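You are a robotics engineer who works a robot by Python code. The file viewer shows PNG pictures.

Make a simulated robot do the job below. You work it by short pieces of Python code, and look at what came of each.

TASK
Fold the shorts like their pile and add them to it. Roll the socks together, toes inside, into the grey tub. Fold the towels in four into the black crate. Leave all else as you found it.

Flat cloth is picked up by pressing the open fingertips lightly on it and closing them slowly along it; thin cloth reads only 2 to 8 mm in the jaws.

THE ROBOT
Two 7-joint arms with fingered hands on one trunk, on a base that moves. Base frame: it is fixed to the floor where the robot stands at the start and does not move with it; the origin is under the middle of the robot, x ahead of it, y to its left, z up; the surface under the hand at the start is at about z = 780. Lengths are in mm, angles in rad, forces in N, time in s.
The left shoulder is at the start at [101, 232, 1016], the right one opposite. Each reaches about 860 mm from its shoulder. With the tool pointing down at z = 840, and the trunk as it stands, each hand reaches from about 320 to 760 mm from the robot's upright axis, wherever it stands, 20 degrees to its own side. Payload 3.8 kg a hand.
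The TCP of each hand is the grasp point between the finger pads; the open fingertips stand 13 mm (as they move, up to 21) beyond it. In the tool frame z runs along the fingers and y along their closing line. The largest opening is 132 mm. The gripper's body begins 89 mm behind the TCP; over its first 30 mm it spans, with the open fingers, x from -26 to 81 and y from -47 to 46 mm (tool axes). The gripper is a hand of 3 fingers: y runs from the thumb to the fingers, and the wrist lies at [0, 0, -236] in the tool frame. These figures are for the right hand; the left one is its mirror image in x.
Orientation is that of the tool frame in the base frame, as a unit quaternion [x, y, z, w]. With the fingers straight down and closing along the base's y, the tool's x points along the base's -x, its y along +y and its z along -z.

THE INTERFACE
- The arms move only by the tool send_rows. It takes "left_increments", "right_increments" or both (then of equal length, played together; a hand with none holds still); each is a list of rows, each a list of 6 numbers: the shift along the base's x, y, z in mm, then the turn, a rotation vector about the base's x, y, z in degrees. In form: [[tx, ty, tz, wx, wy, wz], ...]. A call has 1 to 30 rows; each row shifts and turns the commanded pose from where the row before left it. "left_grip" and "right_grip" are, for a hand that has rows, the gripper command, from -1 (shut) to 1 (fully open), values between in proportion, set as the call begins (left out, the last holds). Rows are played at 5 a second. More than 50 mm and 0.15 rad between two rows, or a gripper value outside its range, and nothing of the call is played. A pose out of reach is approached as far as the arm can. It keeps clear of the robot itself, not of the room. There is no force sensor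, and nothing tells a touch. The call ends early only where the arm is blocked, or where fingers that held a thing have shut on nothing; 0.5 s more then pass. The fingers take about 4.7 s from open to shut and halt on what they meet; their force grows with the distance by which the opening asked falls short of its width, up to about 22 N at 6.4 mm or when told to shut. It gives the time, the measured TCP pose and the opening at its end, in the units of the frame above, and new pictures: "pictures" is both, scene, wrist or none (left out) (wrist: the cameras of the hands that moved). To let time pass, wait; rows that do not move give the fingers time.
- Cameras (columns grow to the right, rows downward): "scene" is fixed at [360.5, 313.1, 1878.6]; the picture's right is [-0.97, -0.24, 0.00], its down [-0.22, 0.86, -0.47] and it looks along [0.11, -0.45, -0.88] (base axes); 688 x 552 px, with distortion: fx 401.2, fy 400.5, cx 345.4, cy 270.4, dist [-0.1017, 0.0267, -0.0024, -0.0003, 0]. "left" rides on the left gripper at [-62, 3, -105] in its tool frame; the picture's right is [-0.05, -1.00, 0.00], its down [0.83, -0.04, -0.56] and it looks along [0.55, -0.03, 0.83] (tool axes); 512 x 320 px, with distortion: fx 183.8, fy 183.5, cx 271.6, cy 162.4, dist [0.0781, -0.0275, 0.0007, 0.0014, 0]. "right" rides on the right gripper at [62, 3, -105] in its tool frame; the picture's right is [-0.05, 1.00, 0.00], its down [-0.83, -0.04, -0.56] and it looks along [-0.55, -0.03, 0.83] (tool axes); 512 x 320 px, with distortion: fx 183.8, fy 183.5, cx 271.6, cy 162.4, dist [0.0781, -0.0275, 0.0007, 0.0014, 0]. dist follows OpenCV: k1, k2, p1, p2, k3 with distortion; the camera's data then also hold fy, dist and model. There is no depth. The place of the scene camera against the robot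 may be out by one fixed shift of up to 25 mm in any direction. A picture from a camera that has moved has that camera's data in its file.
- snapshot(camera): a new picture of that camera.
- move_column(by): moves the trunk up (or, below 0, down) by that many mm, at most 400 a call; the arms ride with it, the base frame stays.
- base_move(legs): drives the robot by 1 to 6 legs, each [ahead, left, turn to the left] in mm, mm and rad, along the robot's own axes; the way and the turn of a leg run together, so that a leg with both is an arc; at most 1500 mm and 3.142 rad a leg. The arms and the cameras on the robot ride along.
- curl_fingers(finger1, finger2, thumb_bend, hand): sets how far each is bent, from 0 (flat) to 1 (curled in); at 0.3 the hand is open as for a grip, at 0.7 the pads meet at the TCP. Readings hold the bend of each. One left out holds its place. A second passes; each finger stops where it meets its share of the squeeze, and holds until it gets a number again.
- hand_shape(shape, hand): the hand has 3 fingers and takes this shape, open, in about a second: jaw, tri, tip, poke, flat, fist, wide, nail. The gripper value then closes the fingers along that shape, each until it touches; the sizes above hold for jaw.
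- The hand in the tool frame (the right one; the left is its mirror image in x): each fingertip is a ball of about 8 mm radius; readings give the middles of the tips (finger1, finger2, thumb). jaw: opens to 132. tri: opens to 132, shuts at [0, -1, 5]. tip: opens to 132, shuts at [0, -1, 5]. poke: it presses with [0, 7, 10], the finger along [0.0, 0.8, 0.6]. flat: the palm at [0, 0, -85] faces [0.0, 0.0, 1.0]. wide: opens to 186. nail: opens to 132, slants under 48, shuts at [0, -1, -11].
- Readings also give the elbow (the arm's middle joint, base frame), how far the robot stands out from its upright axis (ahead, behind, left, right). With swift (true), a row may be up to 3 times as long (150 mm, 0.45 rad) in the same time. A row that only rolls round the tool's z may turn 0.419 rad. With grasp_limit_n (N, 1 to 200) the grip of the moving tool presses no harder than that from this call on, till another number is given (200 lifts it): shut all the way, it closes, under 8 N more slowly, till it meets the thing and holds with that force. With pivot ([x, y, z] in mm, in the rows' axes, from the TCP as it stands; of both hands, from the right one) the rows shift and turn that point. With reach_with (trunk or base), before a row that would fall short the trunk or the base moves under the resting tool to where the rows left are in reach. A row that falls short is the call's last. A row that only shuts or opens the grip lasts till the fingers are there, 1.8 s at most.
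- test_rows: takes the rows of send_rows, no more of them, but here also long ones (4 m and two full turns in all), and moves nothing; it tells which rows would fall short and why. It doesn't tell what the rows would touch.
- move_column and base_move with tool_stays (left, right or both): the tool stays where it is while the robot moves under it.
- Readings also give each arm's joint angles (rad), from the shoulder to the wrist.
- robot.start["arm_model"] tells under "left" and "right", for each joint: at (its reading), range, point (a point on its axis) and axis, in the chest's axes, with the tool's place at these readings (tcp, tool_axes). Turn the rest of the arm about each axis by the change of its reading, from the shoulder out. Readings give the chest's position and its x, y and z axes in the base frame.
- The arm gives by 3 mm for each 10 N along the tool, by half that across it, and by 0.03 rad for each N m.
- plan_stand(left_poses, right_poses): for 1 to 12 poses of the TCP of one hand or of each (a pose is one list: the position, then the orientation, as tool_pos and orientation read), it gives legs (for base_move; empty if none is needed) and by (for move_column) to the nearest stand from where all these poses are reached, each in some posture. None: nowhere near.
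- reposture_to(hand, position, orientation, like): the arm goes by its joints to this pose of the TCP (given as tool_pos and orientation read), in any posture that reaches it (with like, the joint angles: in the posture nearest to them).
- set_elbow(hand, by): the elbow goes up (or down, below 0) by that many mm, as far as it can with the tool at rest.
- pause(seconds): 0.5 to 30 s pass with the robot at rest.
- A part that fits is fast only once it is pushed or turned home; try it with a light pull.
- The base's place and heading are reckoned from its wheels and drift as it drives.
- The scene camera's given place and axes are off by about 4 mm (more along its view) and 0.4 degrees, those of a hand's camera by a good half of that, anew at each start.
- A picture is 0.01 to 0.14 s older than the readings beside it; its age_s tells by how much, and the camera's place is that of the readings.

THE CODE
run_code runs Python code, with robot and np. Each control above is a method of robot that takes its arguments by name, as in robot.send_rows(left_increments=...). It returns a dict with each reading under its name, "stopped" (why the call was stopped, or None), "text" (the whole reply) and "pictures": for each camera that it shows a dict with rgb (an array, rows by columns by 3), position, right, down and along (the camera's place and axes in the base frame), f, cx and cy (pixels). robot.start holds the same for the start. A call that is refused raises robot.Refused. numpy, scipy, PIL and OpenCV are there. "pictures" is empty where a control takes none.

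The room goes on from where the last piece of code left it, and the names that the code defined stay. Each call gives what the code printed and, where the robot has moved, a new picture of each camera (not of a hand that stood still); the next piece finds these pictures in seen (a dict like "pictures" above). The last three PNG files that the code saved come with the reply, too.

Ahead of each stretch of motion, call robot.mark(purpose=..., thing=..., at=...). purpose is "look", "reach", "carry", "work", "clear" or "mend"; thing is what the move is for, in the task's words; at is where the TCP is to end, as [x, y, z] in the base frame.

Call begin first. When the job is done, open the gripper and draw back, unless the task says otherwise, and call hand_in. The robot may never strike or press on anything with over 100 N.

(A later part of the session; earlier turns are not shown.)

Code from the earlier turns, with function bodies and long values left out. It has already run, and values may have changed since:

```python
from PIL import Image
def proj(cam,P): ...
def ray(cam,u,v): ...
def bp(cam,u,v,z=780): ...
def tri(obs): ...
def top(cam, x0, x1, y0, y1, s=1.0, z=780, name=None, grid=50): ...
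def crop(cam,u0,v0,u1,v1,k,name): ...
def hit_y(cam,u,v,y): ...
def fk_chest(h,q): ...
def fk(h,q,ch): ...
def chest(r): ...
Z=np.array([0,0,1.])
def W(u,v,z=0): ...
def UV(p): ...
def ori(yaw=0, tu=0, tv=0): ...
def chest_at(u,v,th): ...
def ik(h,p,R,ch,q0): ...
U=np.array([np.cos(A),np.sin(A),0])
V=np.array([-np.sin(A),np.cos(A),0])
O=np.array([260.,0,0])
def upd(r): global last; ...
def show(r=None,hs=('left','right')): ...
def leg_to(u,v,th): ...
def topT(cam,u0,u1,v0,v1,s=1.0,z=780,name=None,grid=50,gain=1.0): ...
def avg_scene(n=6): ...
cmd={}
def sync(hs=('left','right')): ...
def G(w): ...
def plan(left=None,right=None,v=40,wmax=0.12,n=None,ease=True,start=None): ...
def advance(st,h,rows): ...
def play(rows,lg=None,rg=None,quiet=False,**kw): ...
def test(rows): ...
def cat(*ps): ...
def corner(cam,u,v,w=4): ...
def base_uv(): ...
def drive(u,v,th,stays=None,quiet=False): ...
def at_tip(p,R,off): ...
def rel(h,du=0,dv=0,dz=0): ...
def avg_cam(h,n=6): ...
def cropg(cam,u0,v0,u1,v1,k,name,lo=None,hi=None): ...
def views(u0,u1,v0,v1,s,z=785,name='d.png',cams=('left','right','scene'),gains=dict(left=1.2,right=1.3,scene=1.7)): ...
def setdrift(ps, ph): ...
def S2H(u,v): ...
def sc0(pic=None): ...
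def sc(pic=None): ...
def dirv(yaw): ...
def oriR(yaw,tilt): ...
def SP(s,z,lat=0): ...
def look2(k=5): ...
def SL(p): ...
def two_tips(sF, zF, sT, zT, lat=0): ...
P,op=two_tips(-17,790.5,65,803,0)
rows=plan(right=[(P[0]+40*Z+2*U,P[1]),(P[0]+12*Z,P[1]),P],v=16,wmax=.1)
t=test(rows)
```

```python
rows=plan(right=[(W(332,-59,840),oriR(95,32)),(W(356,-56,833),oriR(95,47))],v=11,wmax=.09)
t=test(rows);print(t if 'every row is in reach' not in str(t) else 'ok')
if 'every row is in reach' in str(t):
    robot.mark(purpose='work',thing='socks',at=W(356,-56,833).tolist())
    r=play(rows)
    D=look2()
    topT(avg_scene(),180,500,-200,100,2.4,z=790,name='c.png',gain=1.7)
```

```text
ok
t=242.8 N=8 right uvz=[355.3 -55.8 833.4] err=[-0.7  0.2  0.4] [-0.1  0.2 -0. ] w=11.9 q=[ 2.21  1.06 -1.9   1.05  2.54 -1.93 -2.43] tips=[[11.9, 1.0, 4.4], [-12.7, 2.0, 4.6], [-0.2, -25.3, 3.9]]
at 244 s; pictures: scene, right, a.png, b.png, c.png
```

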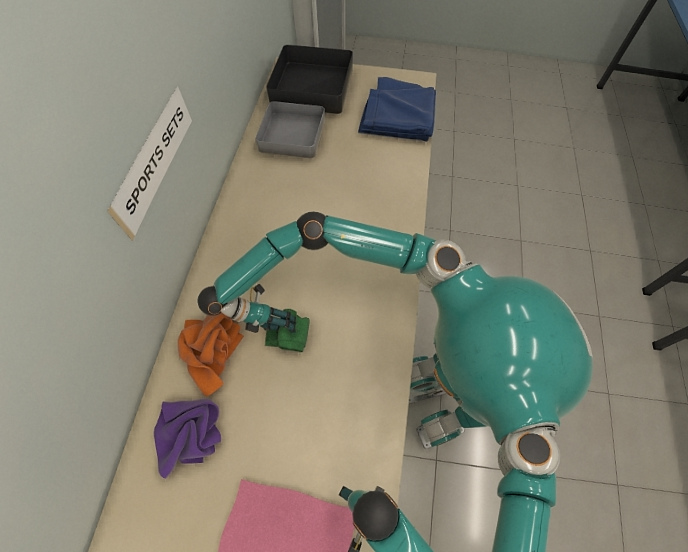

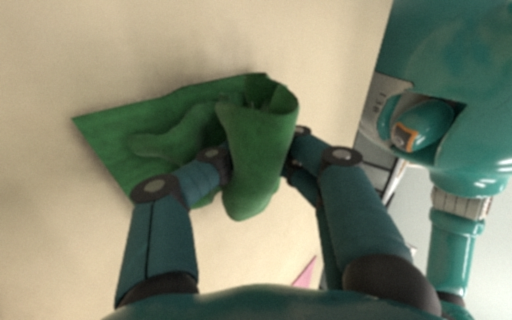

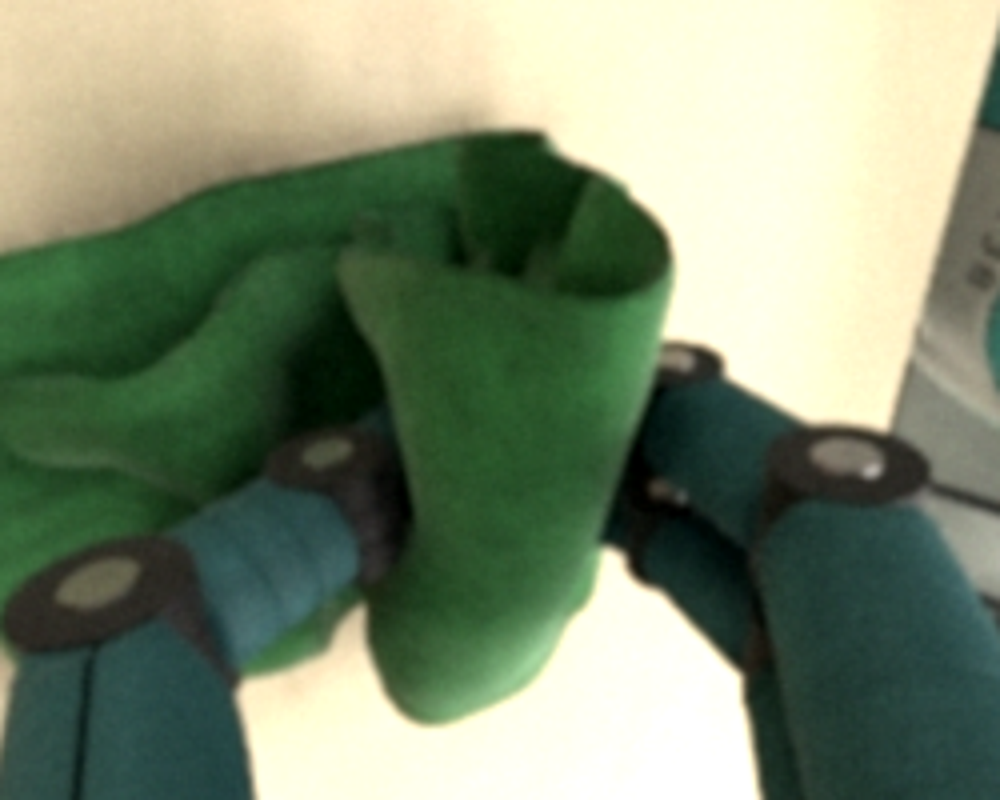

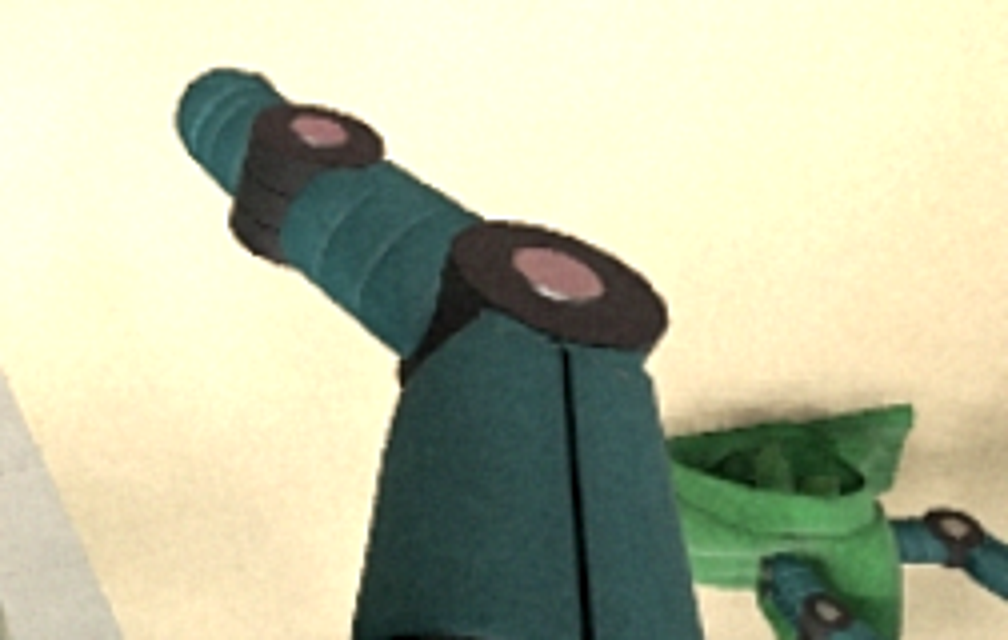

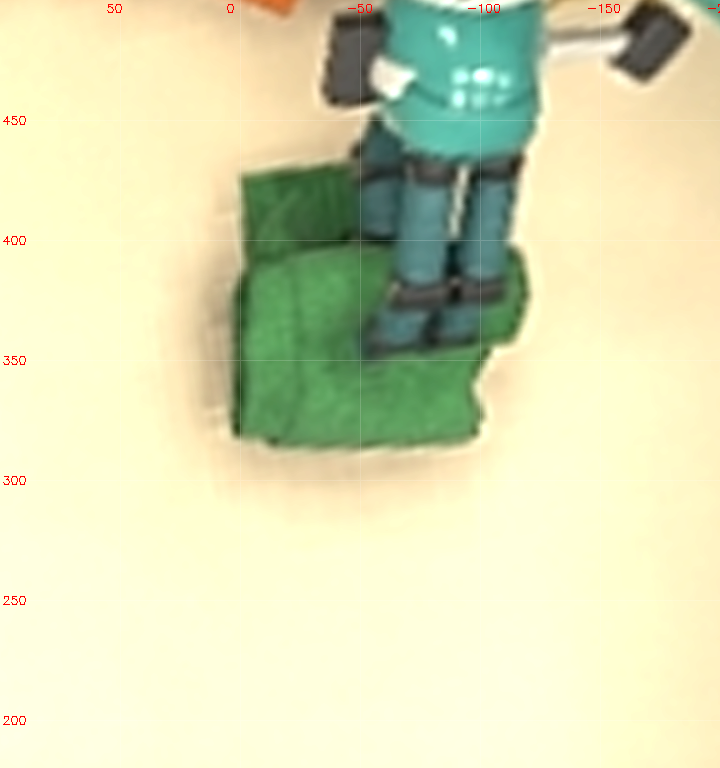

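```python
r=play(plan(right=[(W(358,-52,829),oriR(95,46))],n=2,ease=False),quiet=True)
rows=plan(right=[(W(368,-52,828),oriR(95,35)),(W(383,-51,828),oriR(95,21))],n=4,ease=False)
t=test(rows);print(t if 'every row is in reach' not in str(t) else 'ok')
if 'every row is in reach' in str(t):
    r=play(rows,rg=36)
    r=play(plan(right=[(W(383,-51,852),oriR(94,10)),(W(358,-51,878),oriR(93,0))],v=16,wmax=.1))
    D=look2()
    views(230,500,-160,60,2.5,z=800,name='c.png',cams=('right','scene'))
```

```text
ok
t=246.0 N=4 right uvz=[382.7 -50.6 828. ] err=[-0.3  0.4  0. ] [-0.  -0.1 -0.1] w=35.2 q=[ 2.38  1.24 -1.92  1.42  2.25 -1.55 -2.27] tips=[[11.9, 25.9, 4.7], [-12.1, 25.6, 5.5], [-0.2, -25.3, 3.9]]
t=247.7 N=6 right uvz=[357.5 -51.  878.4] err=[-0.5  0.   0.4] [-0.2 -0.3 -0.2] w=34.5 q=[ 2.63  1.42 -1.94  1.87  1.97 -1.41 -1.89] tips=[[11.9, 25.9, 4.7], [-12.3, 26.6, 6.7], [0.4, -26.9, 3.6]]
at 249 s; pictures: scene, right, a.png, b.png, c.png
```

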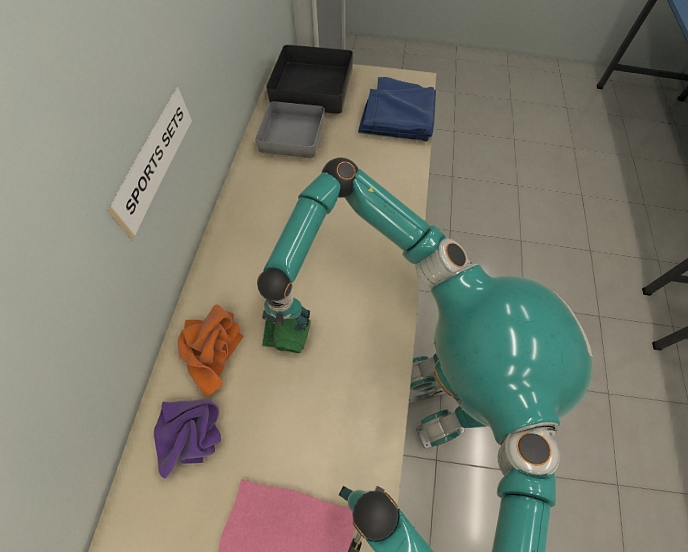

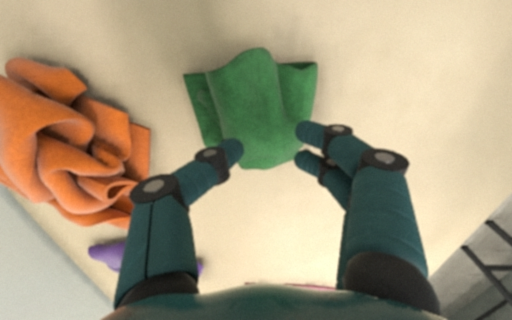

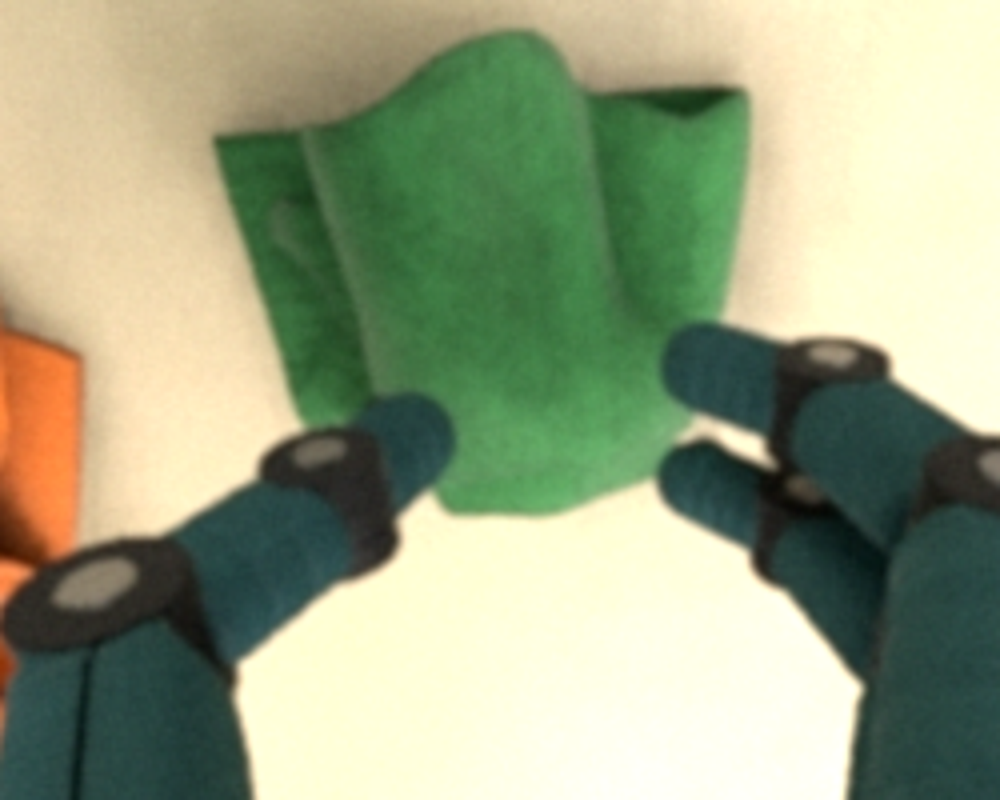

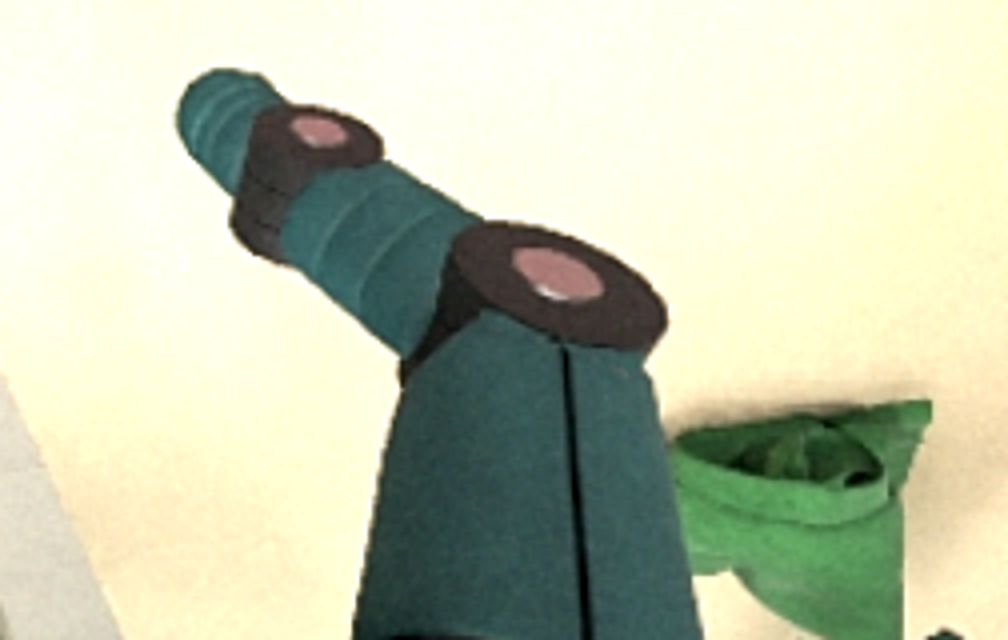

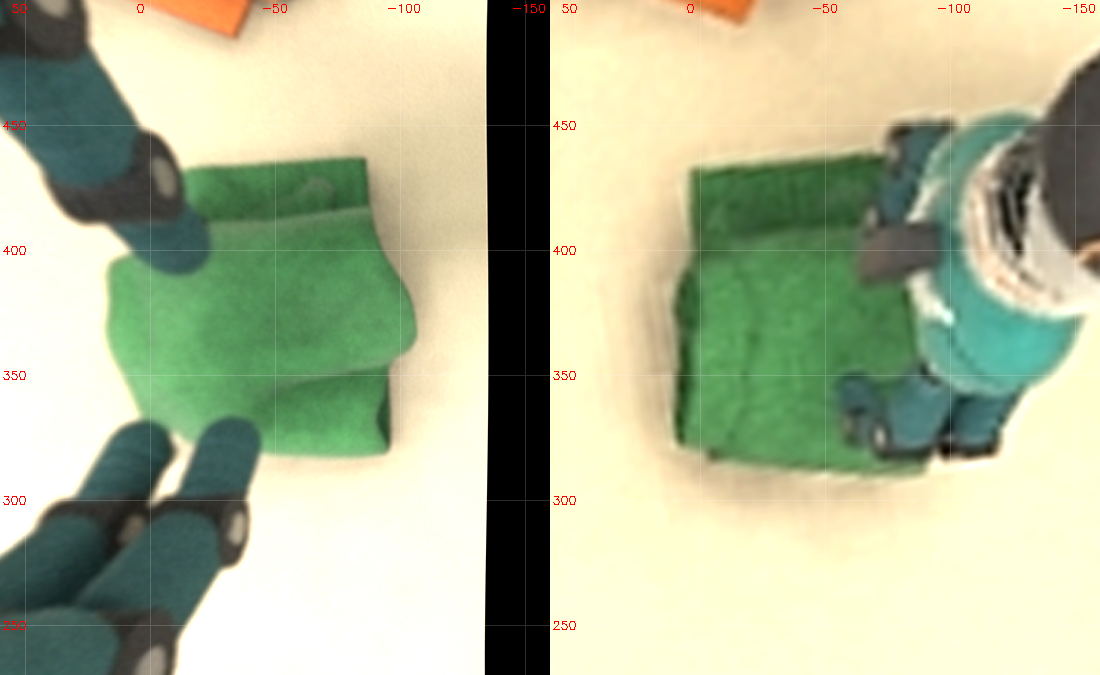

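```python
S_org=np.array([317.,-48.]);S_yaw=92
P,op=two_tips(-16,790.5,84,806,0);print(op,SL(P[0]))
robot.mark(purpose='reach',thing='socks',at=P[0].tolist())
rows=plan(right=[(P[0]+42*Z+2*U,P[1]),(P[0]+12*Z,P[1]),P],v=16,wmax=.1)
t=test(rows);print(t if 'every row is in reach' not in str(t) else 'ok')
r=play(rows,rg=op)
D=look2()
```

```text
83.69412038255977 [ 32.8   0.  802.7]
ok
t=250.4 N=7 right uvz=[349.2 -47.2 803.4] err=[-0.6 -0.3  0.7] [-0.3 -0.1 -0.1] w=83.6 q=[ 2.54  1.4  -2.02  2.08  1.67 -1.19 -1.64] tips=[[11.4, 49.7, 5.6], [-11.8, 49.3, 6.8], [-0.5, -50.9, 5.9]]
at 251 s; pictures: scene, right, a.png, b.png
```

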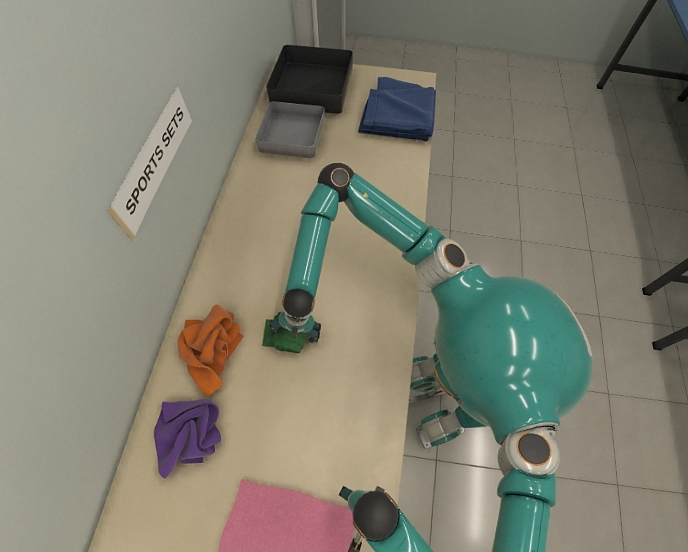

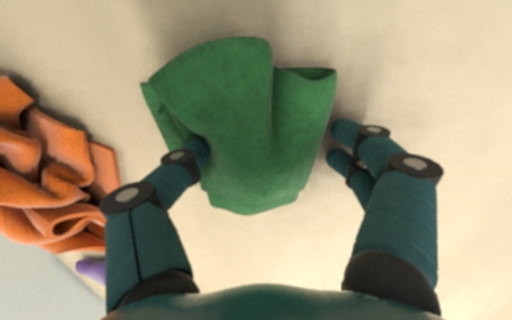

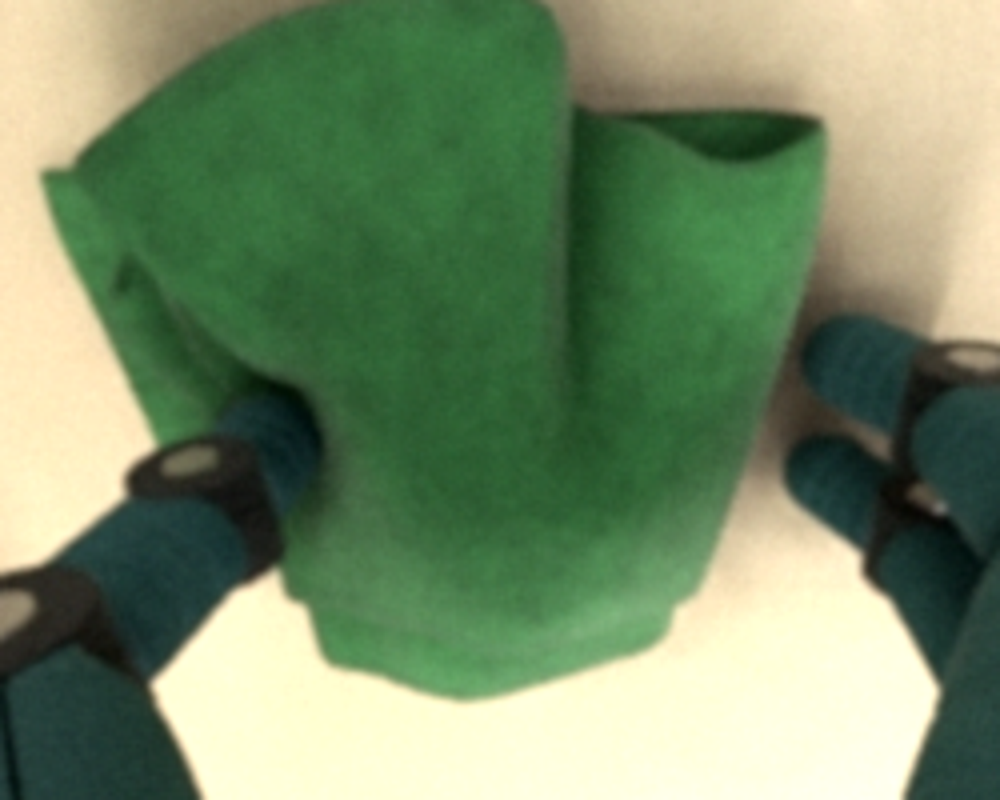

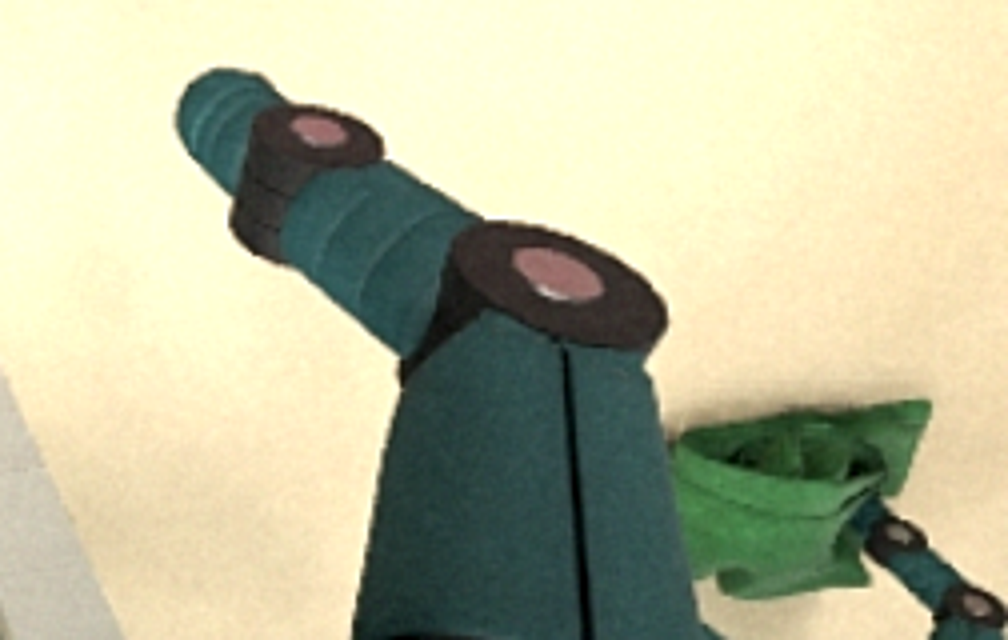

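```python
r=play(plan(right=[(SP(40,799.5,0),oriR(92,-8)),(SP(52,798,0),oriR(92,-7))],n=13,ease=False),rg=0,grasp_limit_n=14)
robot.mark(purpose='carry',thing='socks',at=W(375,-55,850).tolist())
r=play(plan(right=[(W(371,-48,822),oriR(92,-2)),(W(375,-50,850),oriR(92,6))],v=16,wmax=.09))
D=look2()
topT(avg_scene(),230,500,-160,60,3,z=790,name='c.png',gain=1.7)
```

```text
t=253.8 N=13 right uvz=[368.1 -45.5 800.4] err=[-0.9  0.7  2.4] [-0.2 -0.3  0. ] w=28.4 q=[ 2.53  1.38 -2.03  1.99  1.72 -1.18 -1.72] tips=[[12.0, 13.7, 6.6], [-12.4, 13.4, 5.9], [-0.3, -33.9, 4.3]]
t=255.3 N=5 right uvz=[374.8 -49.7 850.6] err=[-0.2  0.3  0.6] [-0.2  0.1  0.1] w=18.9 q=[ 2.55  1.35 -1.97  1.72  2.06 -1.39 -2.02] tips=[[11.8, 0.4, 4.1], [-12.1, 2.8, 5.6], [0.4, -30.7, 2.3]]
at 256 s; pictures: scene, right, a.png, b.png, c.png
```

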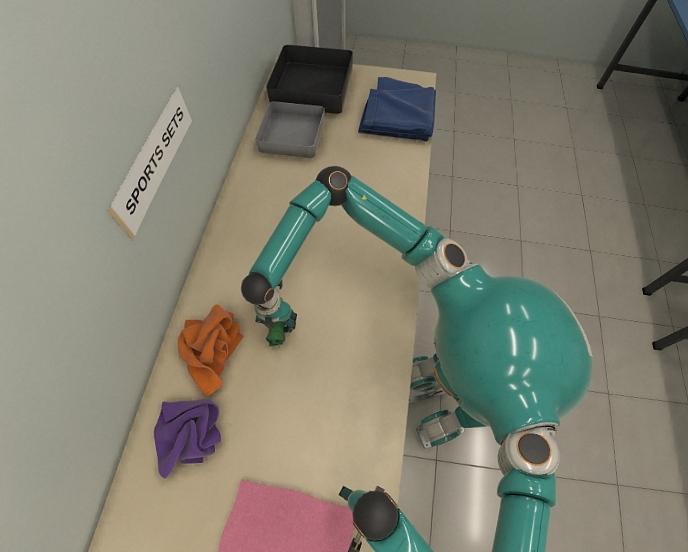

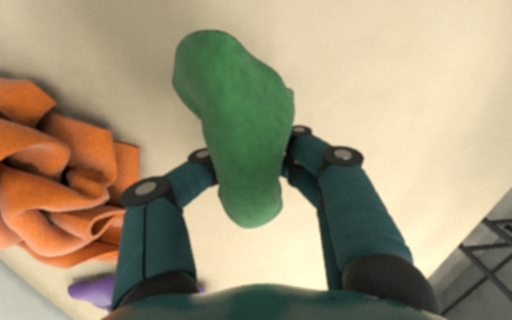

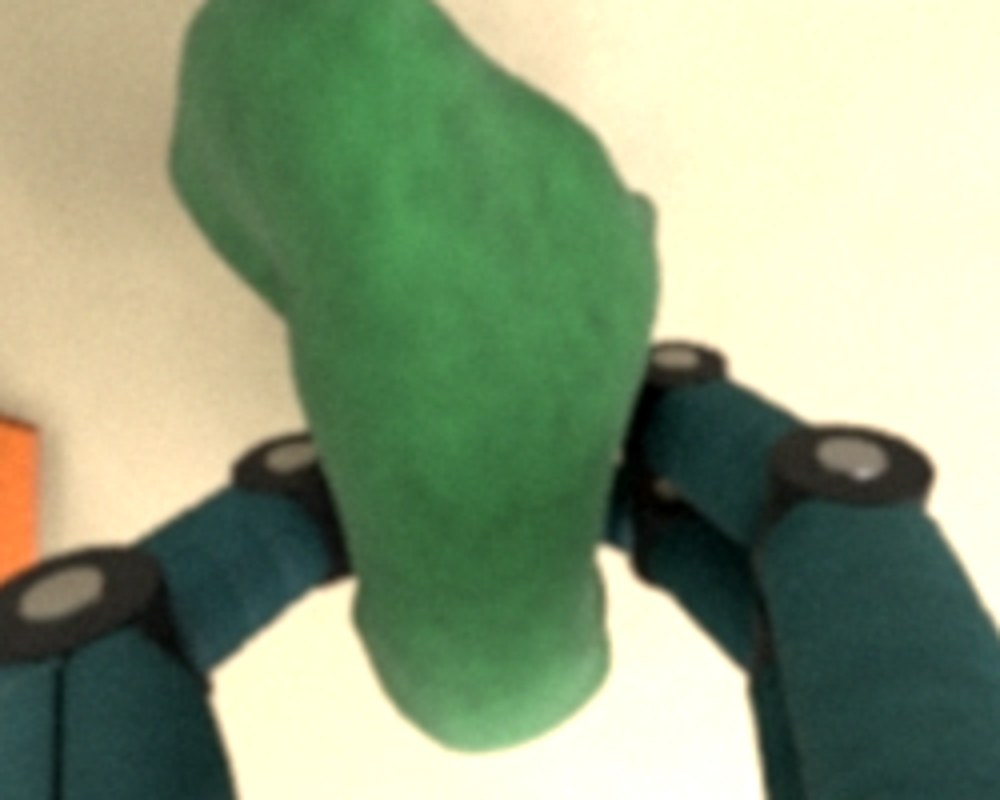

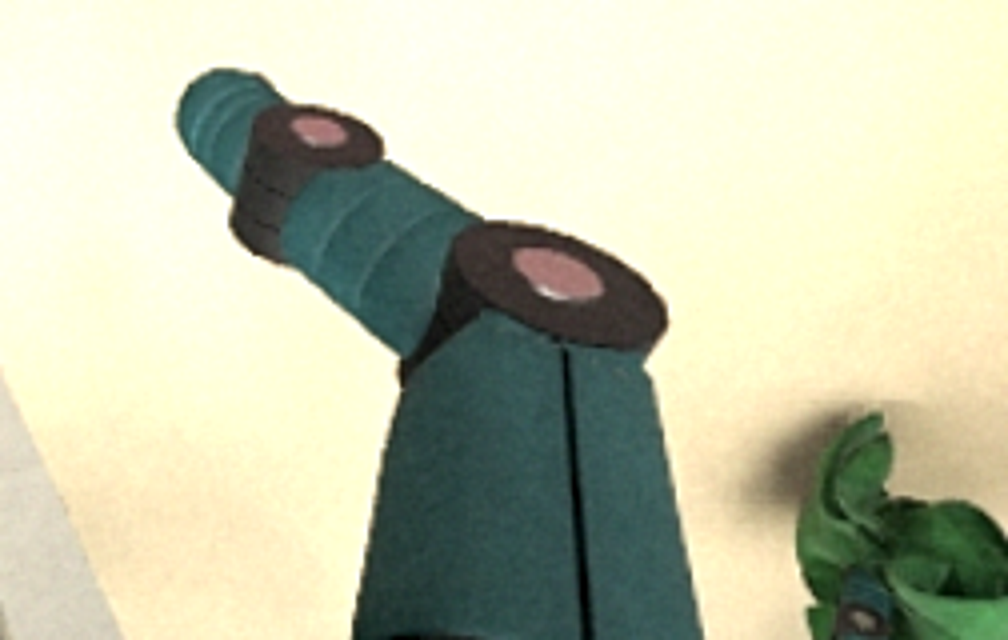

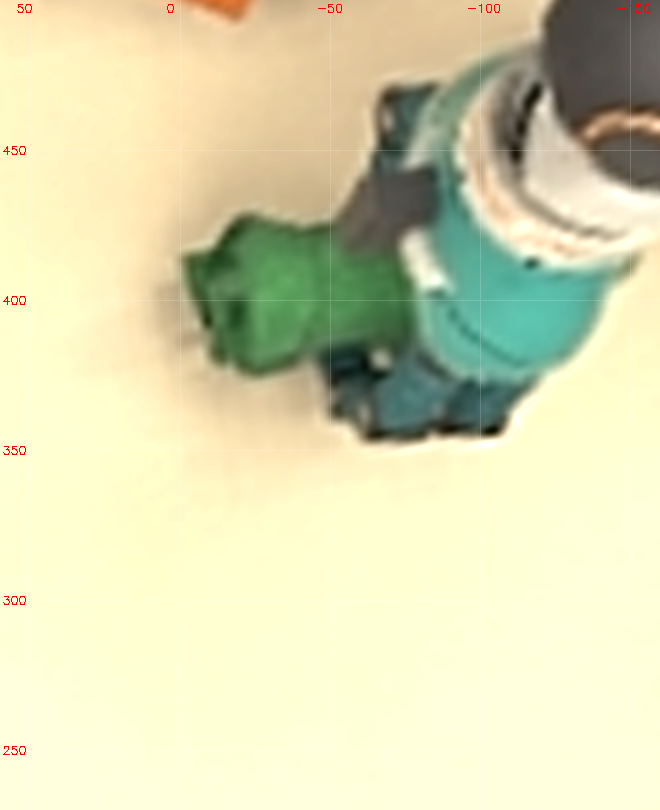

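```python
robot.mark(purpose='carry',thing='socks',at=W(540,-810,830).tolist())
rows=plan(right=[(W(378,-58,900),oriR(75,5)),(W(385,-80,945),oriR(25,5))],v=28,wmax=.14)
t=test(rows);print(t if 'every row is in reach' not in str(t) else 'ok')
r=play(rows)
r=drive(-215,-450,0)
D=look2()
views(330,720,-1000,-620,1.6,z=850,name='c.png',cams=('right','scene'))
```

```text
ok
t=258.1 N=10 right uvz=[385.  -79.8 945.8] err=[-0.   0.2  0.8] [ 0.   0.2 -0.3] w=16.7 q=[ 2.62  1.51 -1.79  1.7   2.06 -1.59 -0.88] tips=[[12.1, 0.8, 4.0], [-11.5, 1.5, 4.8], [0.4, -30.7, 2.3]]
t 262.2 stopped None base [-210.9 -458.1    0.9] chest z 1005.0
   left [ 224.8 -225.8  920.2] 43.1 [ 2.07  1.44 -1.02  2.06 -1.22  1.78  0.38]
   right [ 309.3 -733.8  945.4] 16.5 [ 2.62  1.51 -1.79  1.7   2.06 -1.59 -0.88]
at 263 s; pictures: scene, right, left, a.png, b.png, c.png
```

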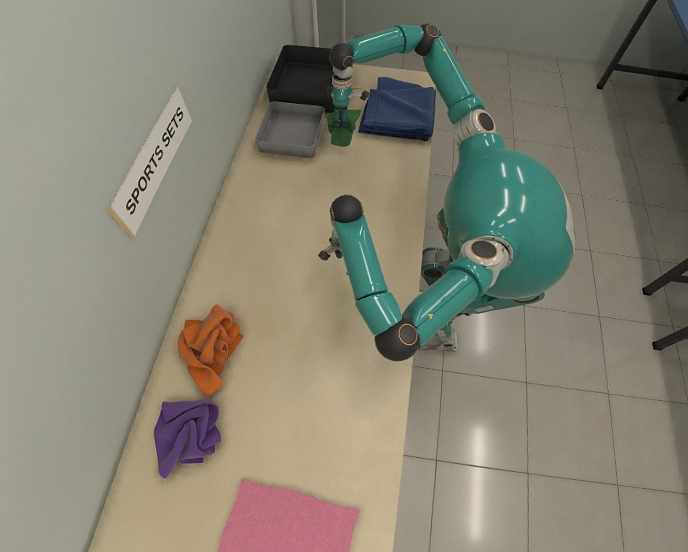

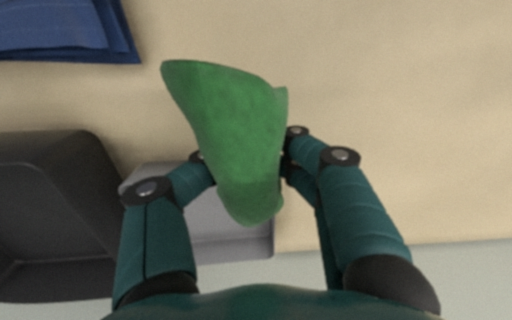

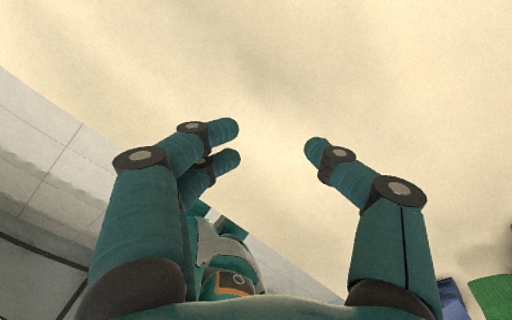

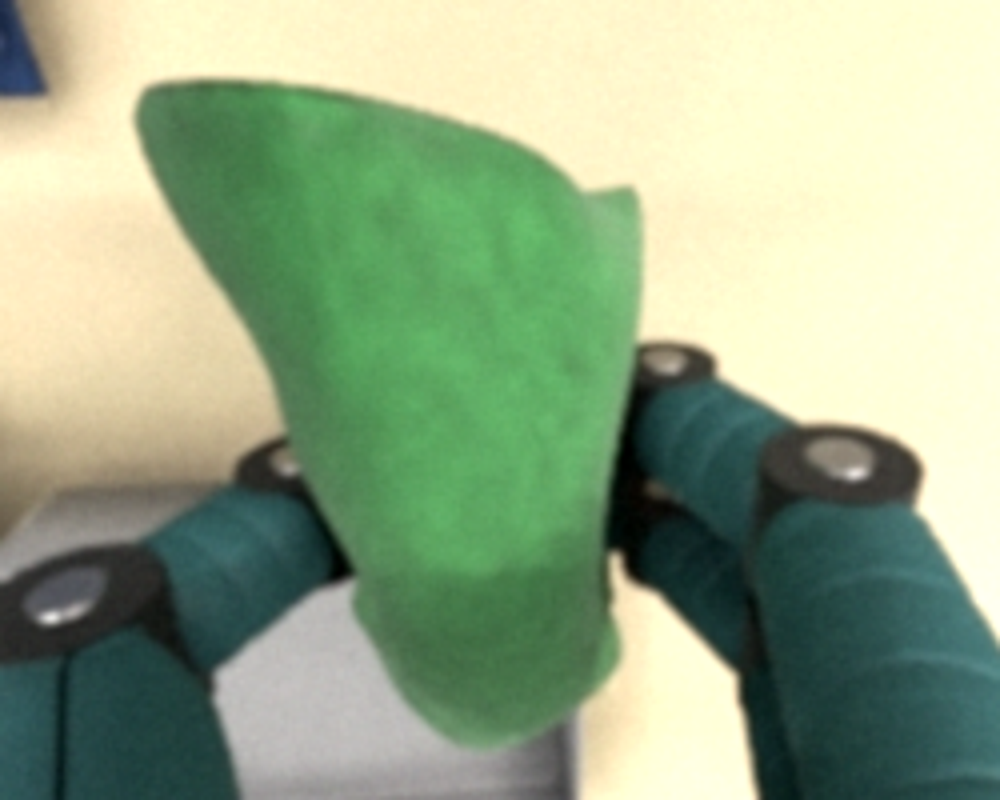

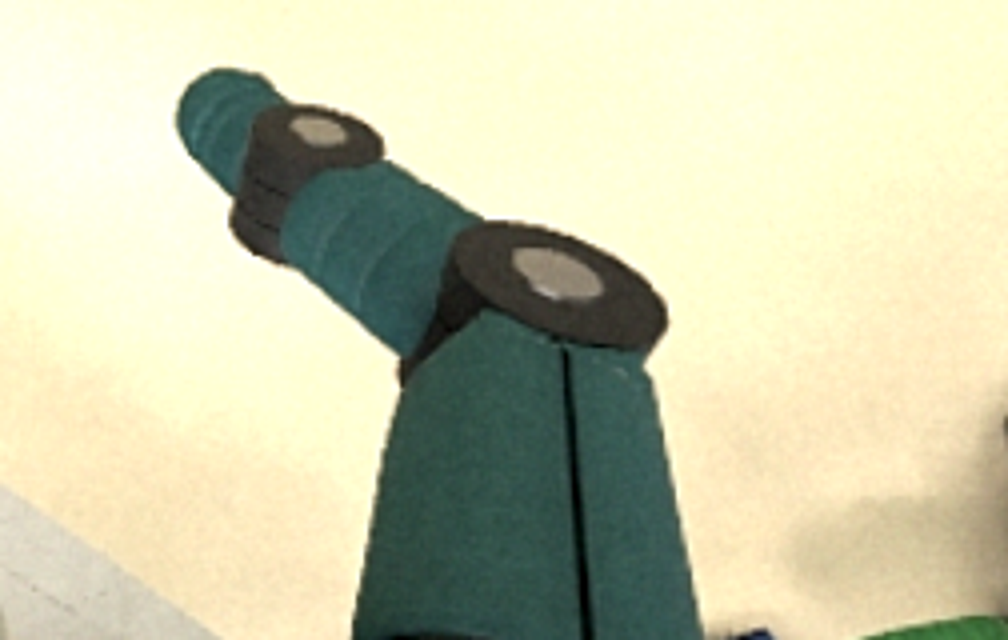

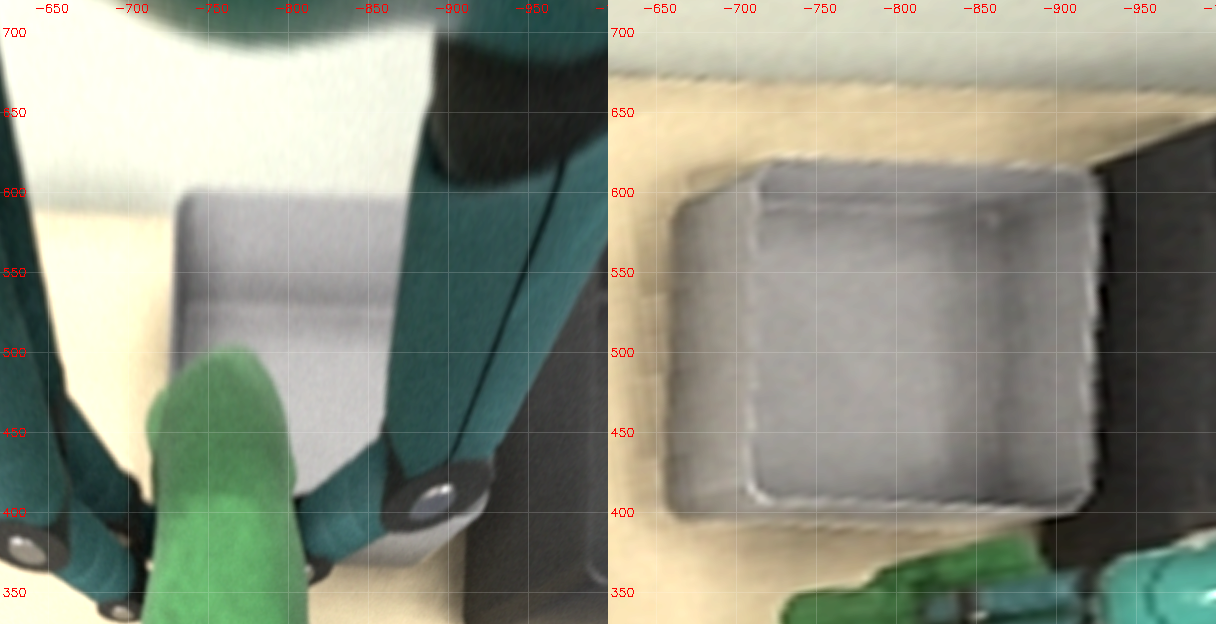

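```python
Dr=avg_cam('right');Ds=avg_scene()
Image.fromarray(np.hstack([topT(Dr,0,760,-1150,-450,1.0,z=781,gain=1.4),topT(Ds,0,760,-1150,-450,1.0,z=781,gain=1.7)])).save('a.png')
cropg(Dr,0,0,512,320,2,'b.png',0,200)
cropg(Ds,240,30,450,180,5,'c.png',0,200)
print(UV(Dr['position']),UV(Ds['position']))
```

```text
[ 247.68 -740.28 1049.8 ] [ 156.05  303.26 1878.6 ]
at 268 s; pictures: a.png, b.png, c.png
```

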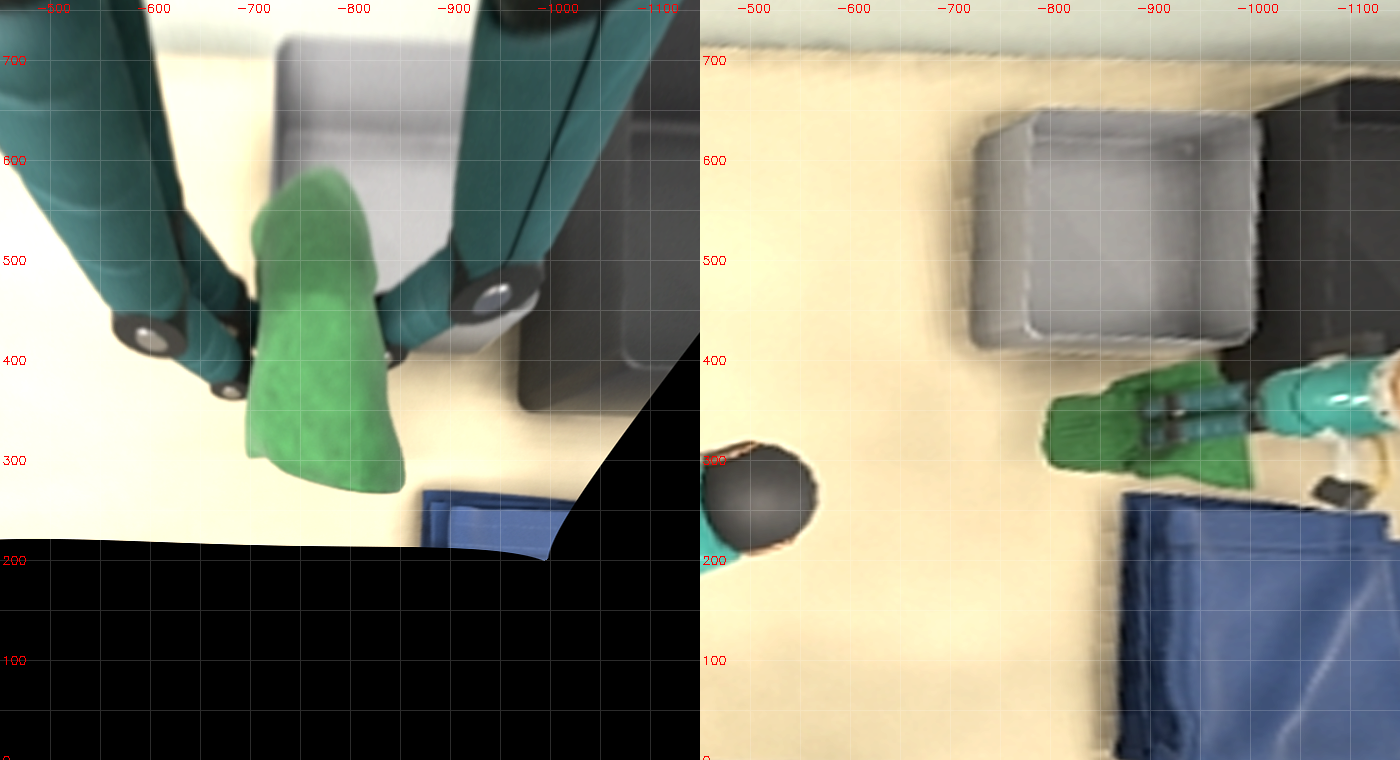

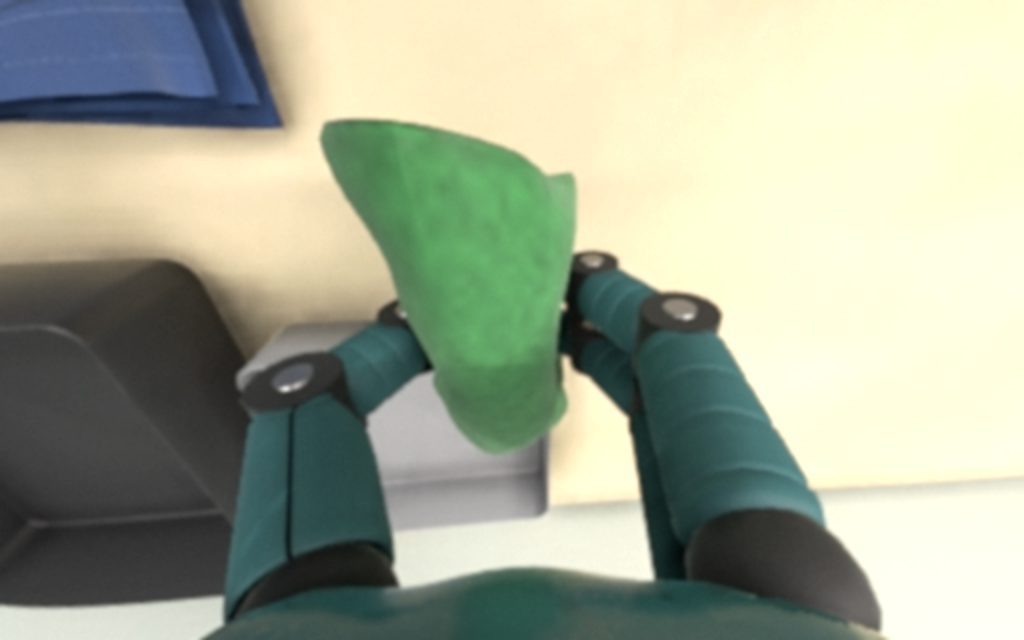

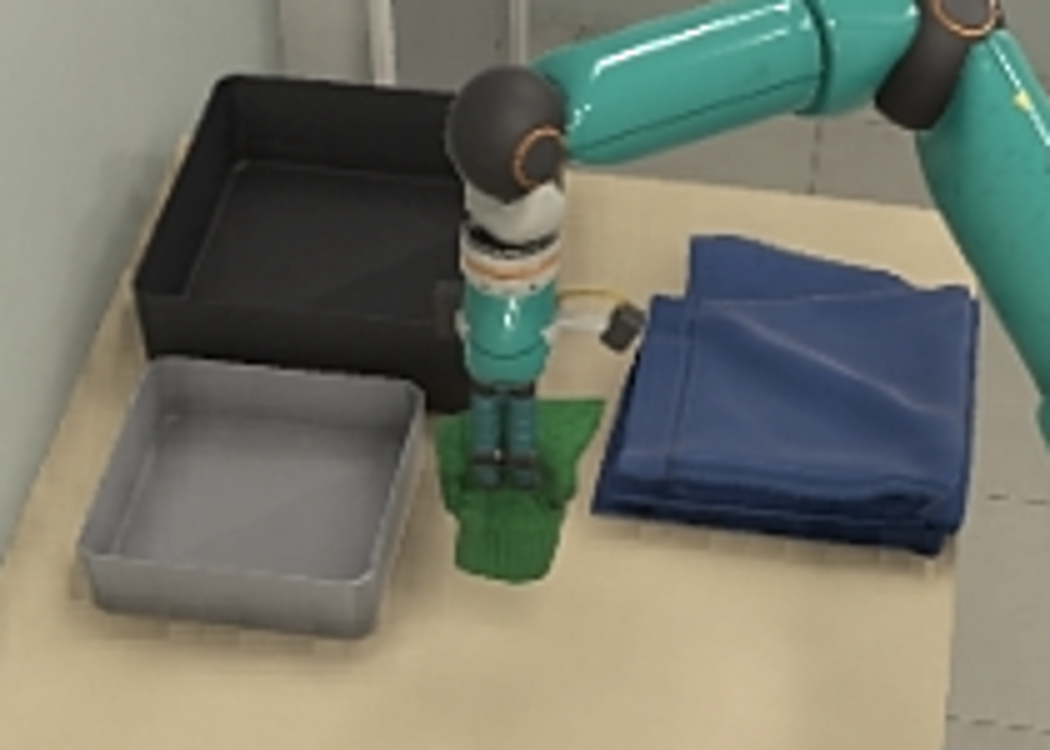

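```python
rows=plan(right=[(W(390,-795,968),oriR(-48,8)),(W(462,-841,935),oriR(-90,14))],v=28,wmax=.14)
rest=plan(right=[(W(390,-795,968),oriR(-48,8)),(W(462,-841,935),oriR(-90,14)),(W(475,-841,895),oriR(-90,20)),(W(555,-841,838),oriR(-90,42)),(W(545,-841,828),oriR(-90,52))],v=28,wmax=.14)
t=test(rest);print(t if 'every row is in reach' not in str(t) else 'ok')
if 'every row is in reach' in str(t):
    r=play(rows)
    Dr=robot.snapshot(camera='right')['pictures']['right'];Dl=robot.snapshot(camera='left')['pictures']['left'];Ds=avg_scene(3)
    cropg(Dr,0,0,512,320,2,'b.png',0,200)
    cropg(Ds,240,30,450,180,5,'c.png',0,200)
    cropg(Dl,380,200,512,320,6,'a.png',0,220)
```

```text
ok
t=275.4 N=13 right uvz=[ 461.9 -839.9  935.1] err=[-0.1  1.1  0.1] [-0.  -0.1  0. ] w=15.6 q=[ 2.54  1.34 -1.93  1.14  1.94 -1.37  0.26] tips=[[12.3, -1.7, 4.0], [-11.9, 0.7, 5.8], [-0.6, -30.2, 3.8]]
at 276 s; pictures: scene, right, b.png, c.png, a.png
```

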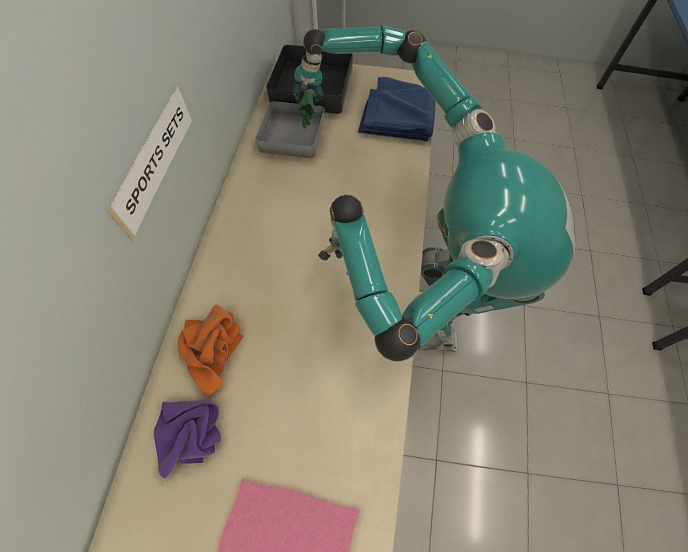

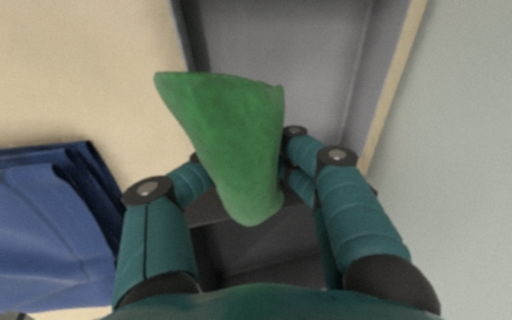

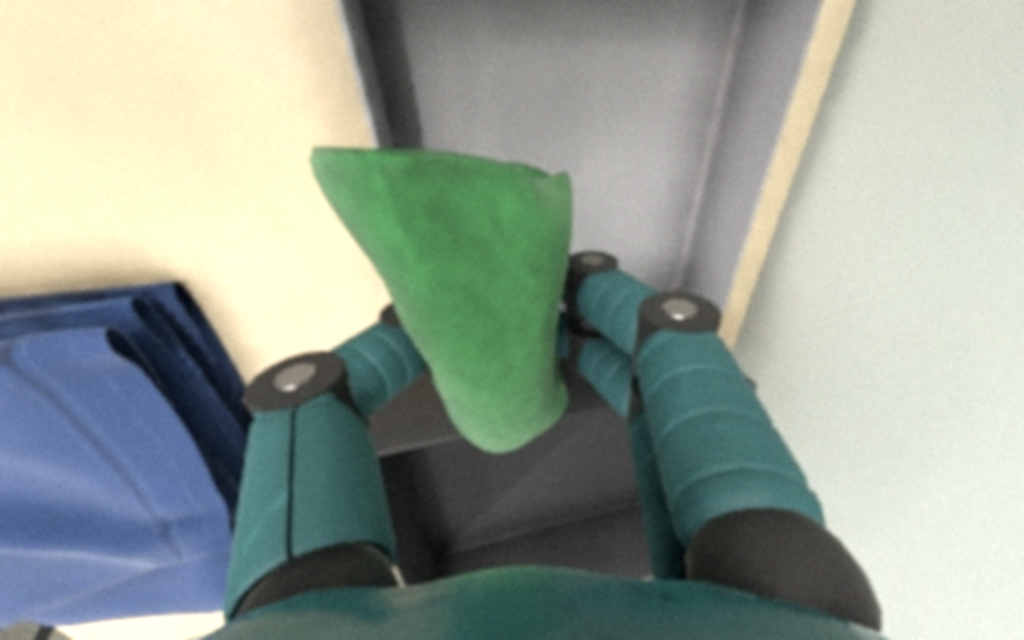

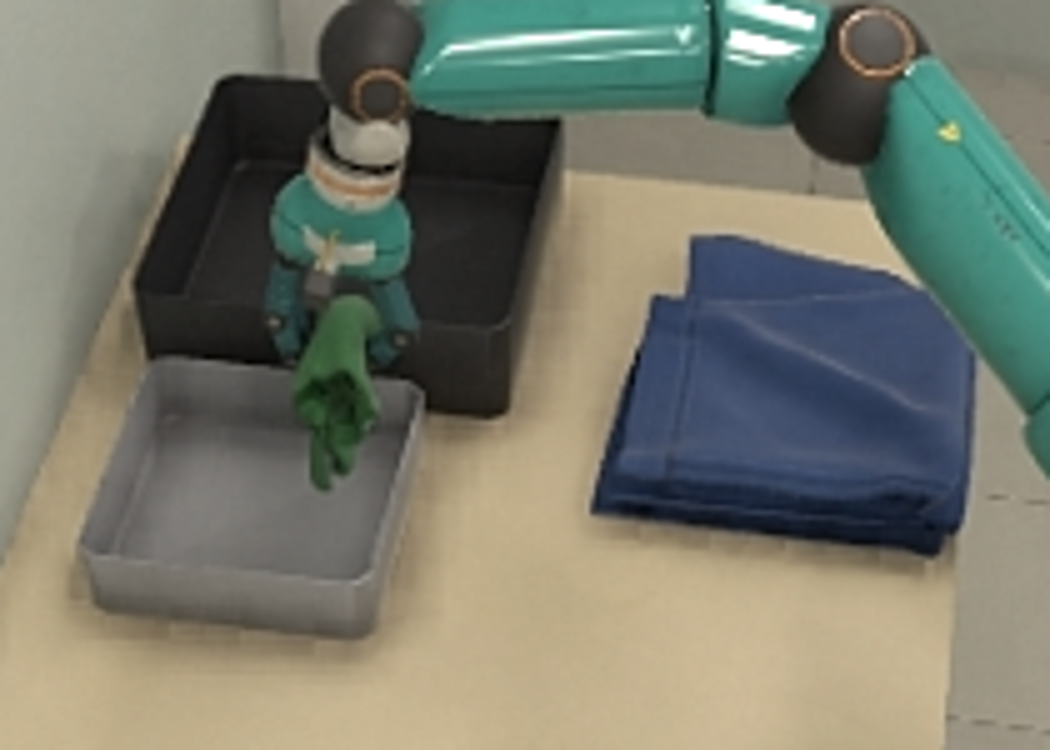

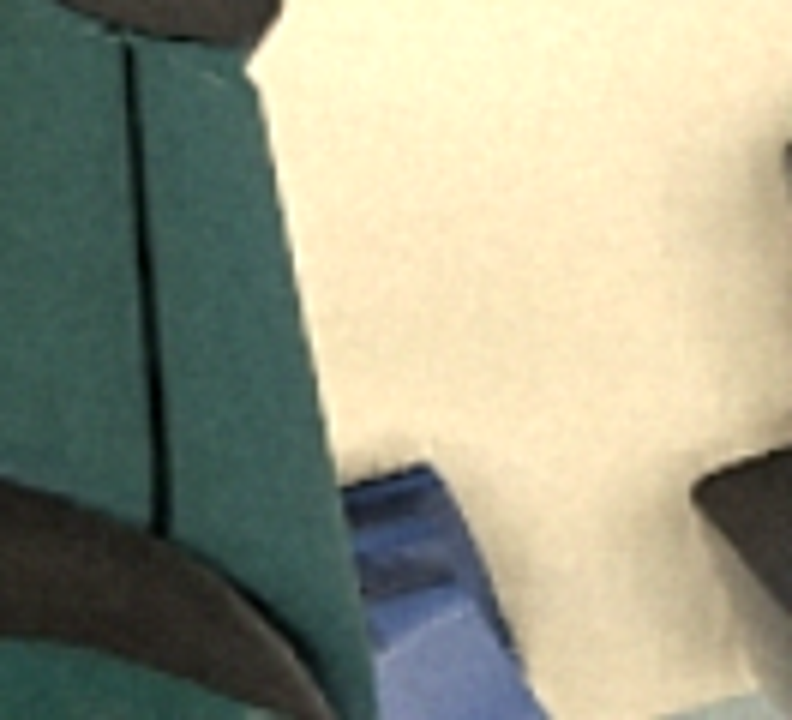

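```python
def atv(cam,px,py,v):
    d=ray(cam,px,py);p=cam['position'];k=(v-(p-O)@V)/(d@V);return UV(p+k*d).round(0)
print('tail',atv(Ds,304.4,127.6,-800),atv(Ds,308.6,124.5,-800),'end',atv(Ds,307.5,110,-785),atv(Ds,299,107,-785),atv(Ds,315.5,112,-785),'top',atv(Ds,310,89.5,-885))
print([UV(bp(Dr,x,y,835)).round(0) for x,y in [(170,0),(187,70),(411,0),(365,150)]])
cropg(avg_scene(6),280,70,340,140,14,'a.png',0,140)
```

```text
tail [ 455. -800.  848.] [ 438. -800.  864.] end [ 433. -785.  942.] [ 462. -785.  952.] [ 406. -785.  937.] top [ 442. -885.  949.]
[array([ 413., -753.,  835.]), array([ 410., -799.,  835.]), array([ 630., -758.,  835.]), array([ 626., -923.,  835.])]
at 278 s; pictures: a.png
```

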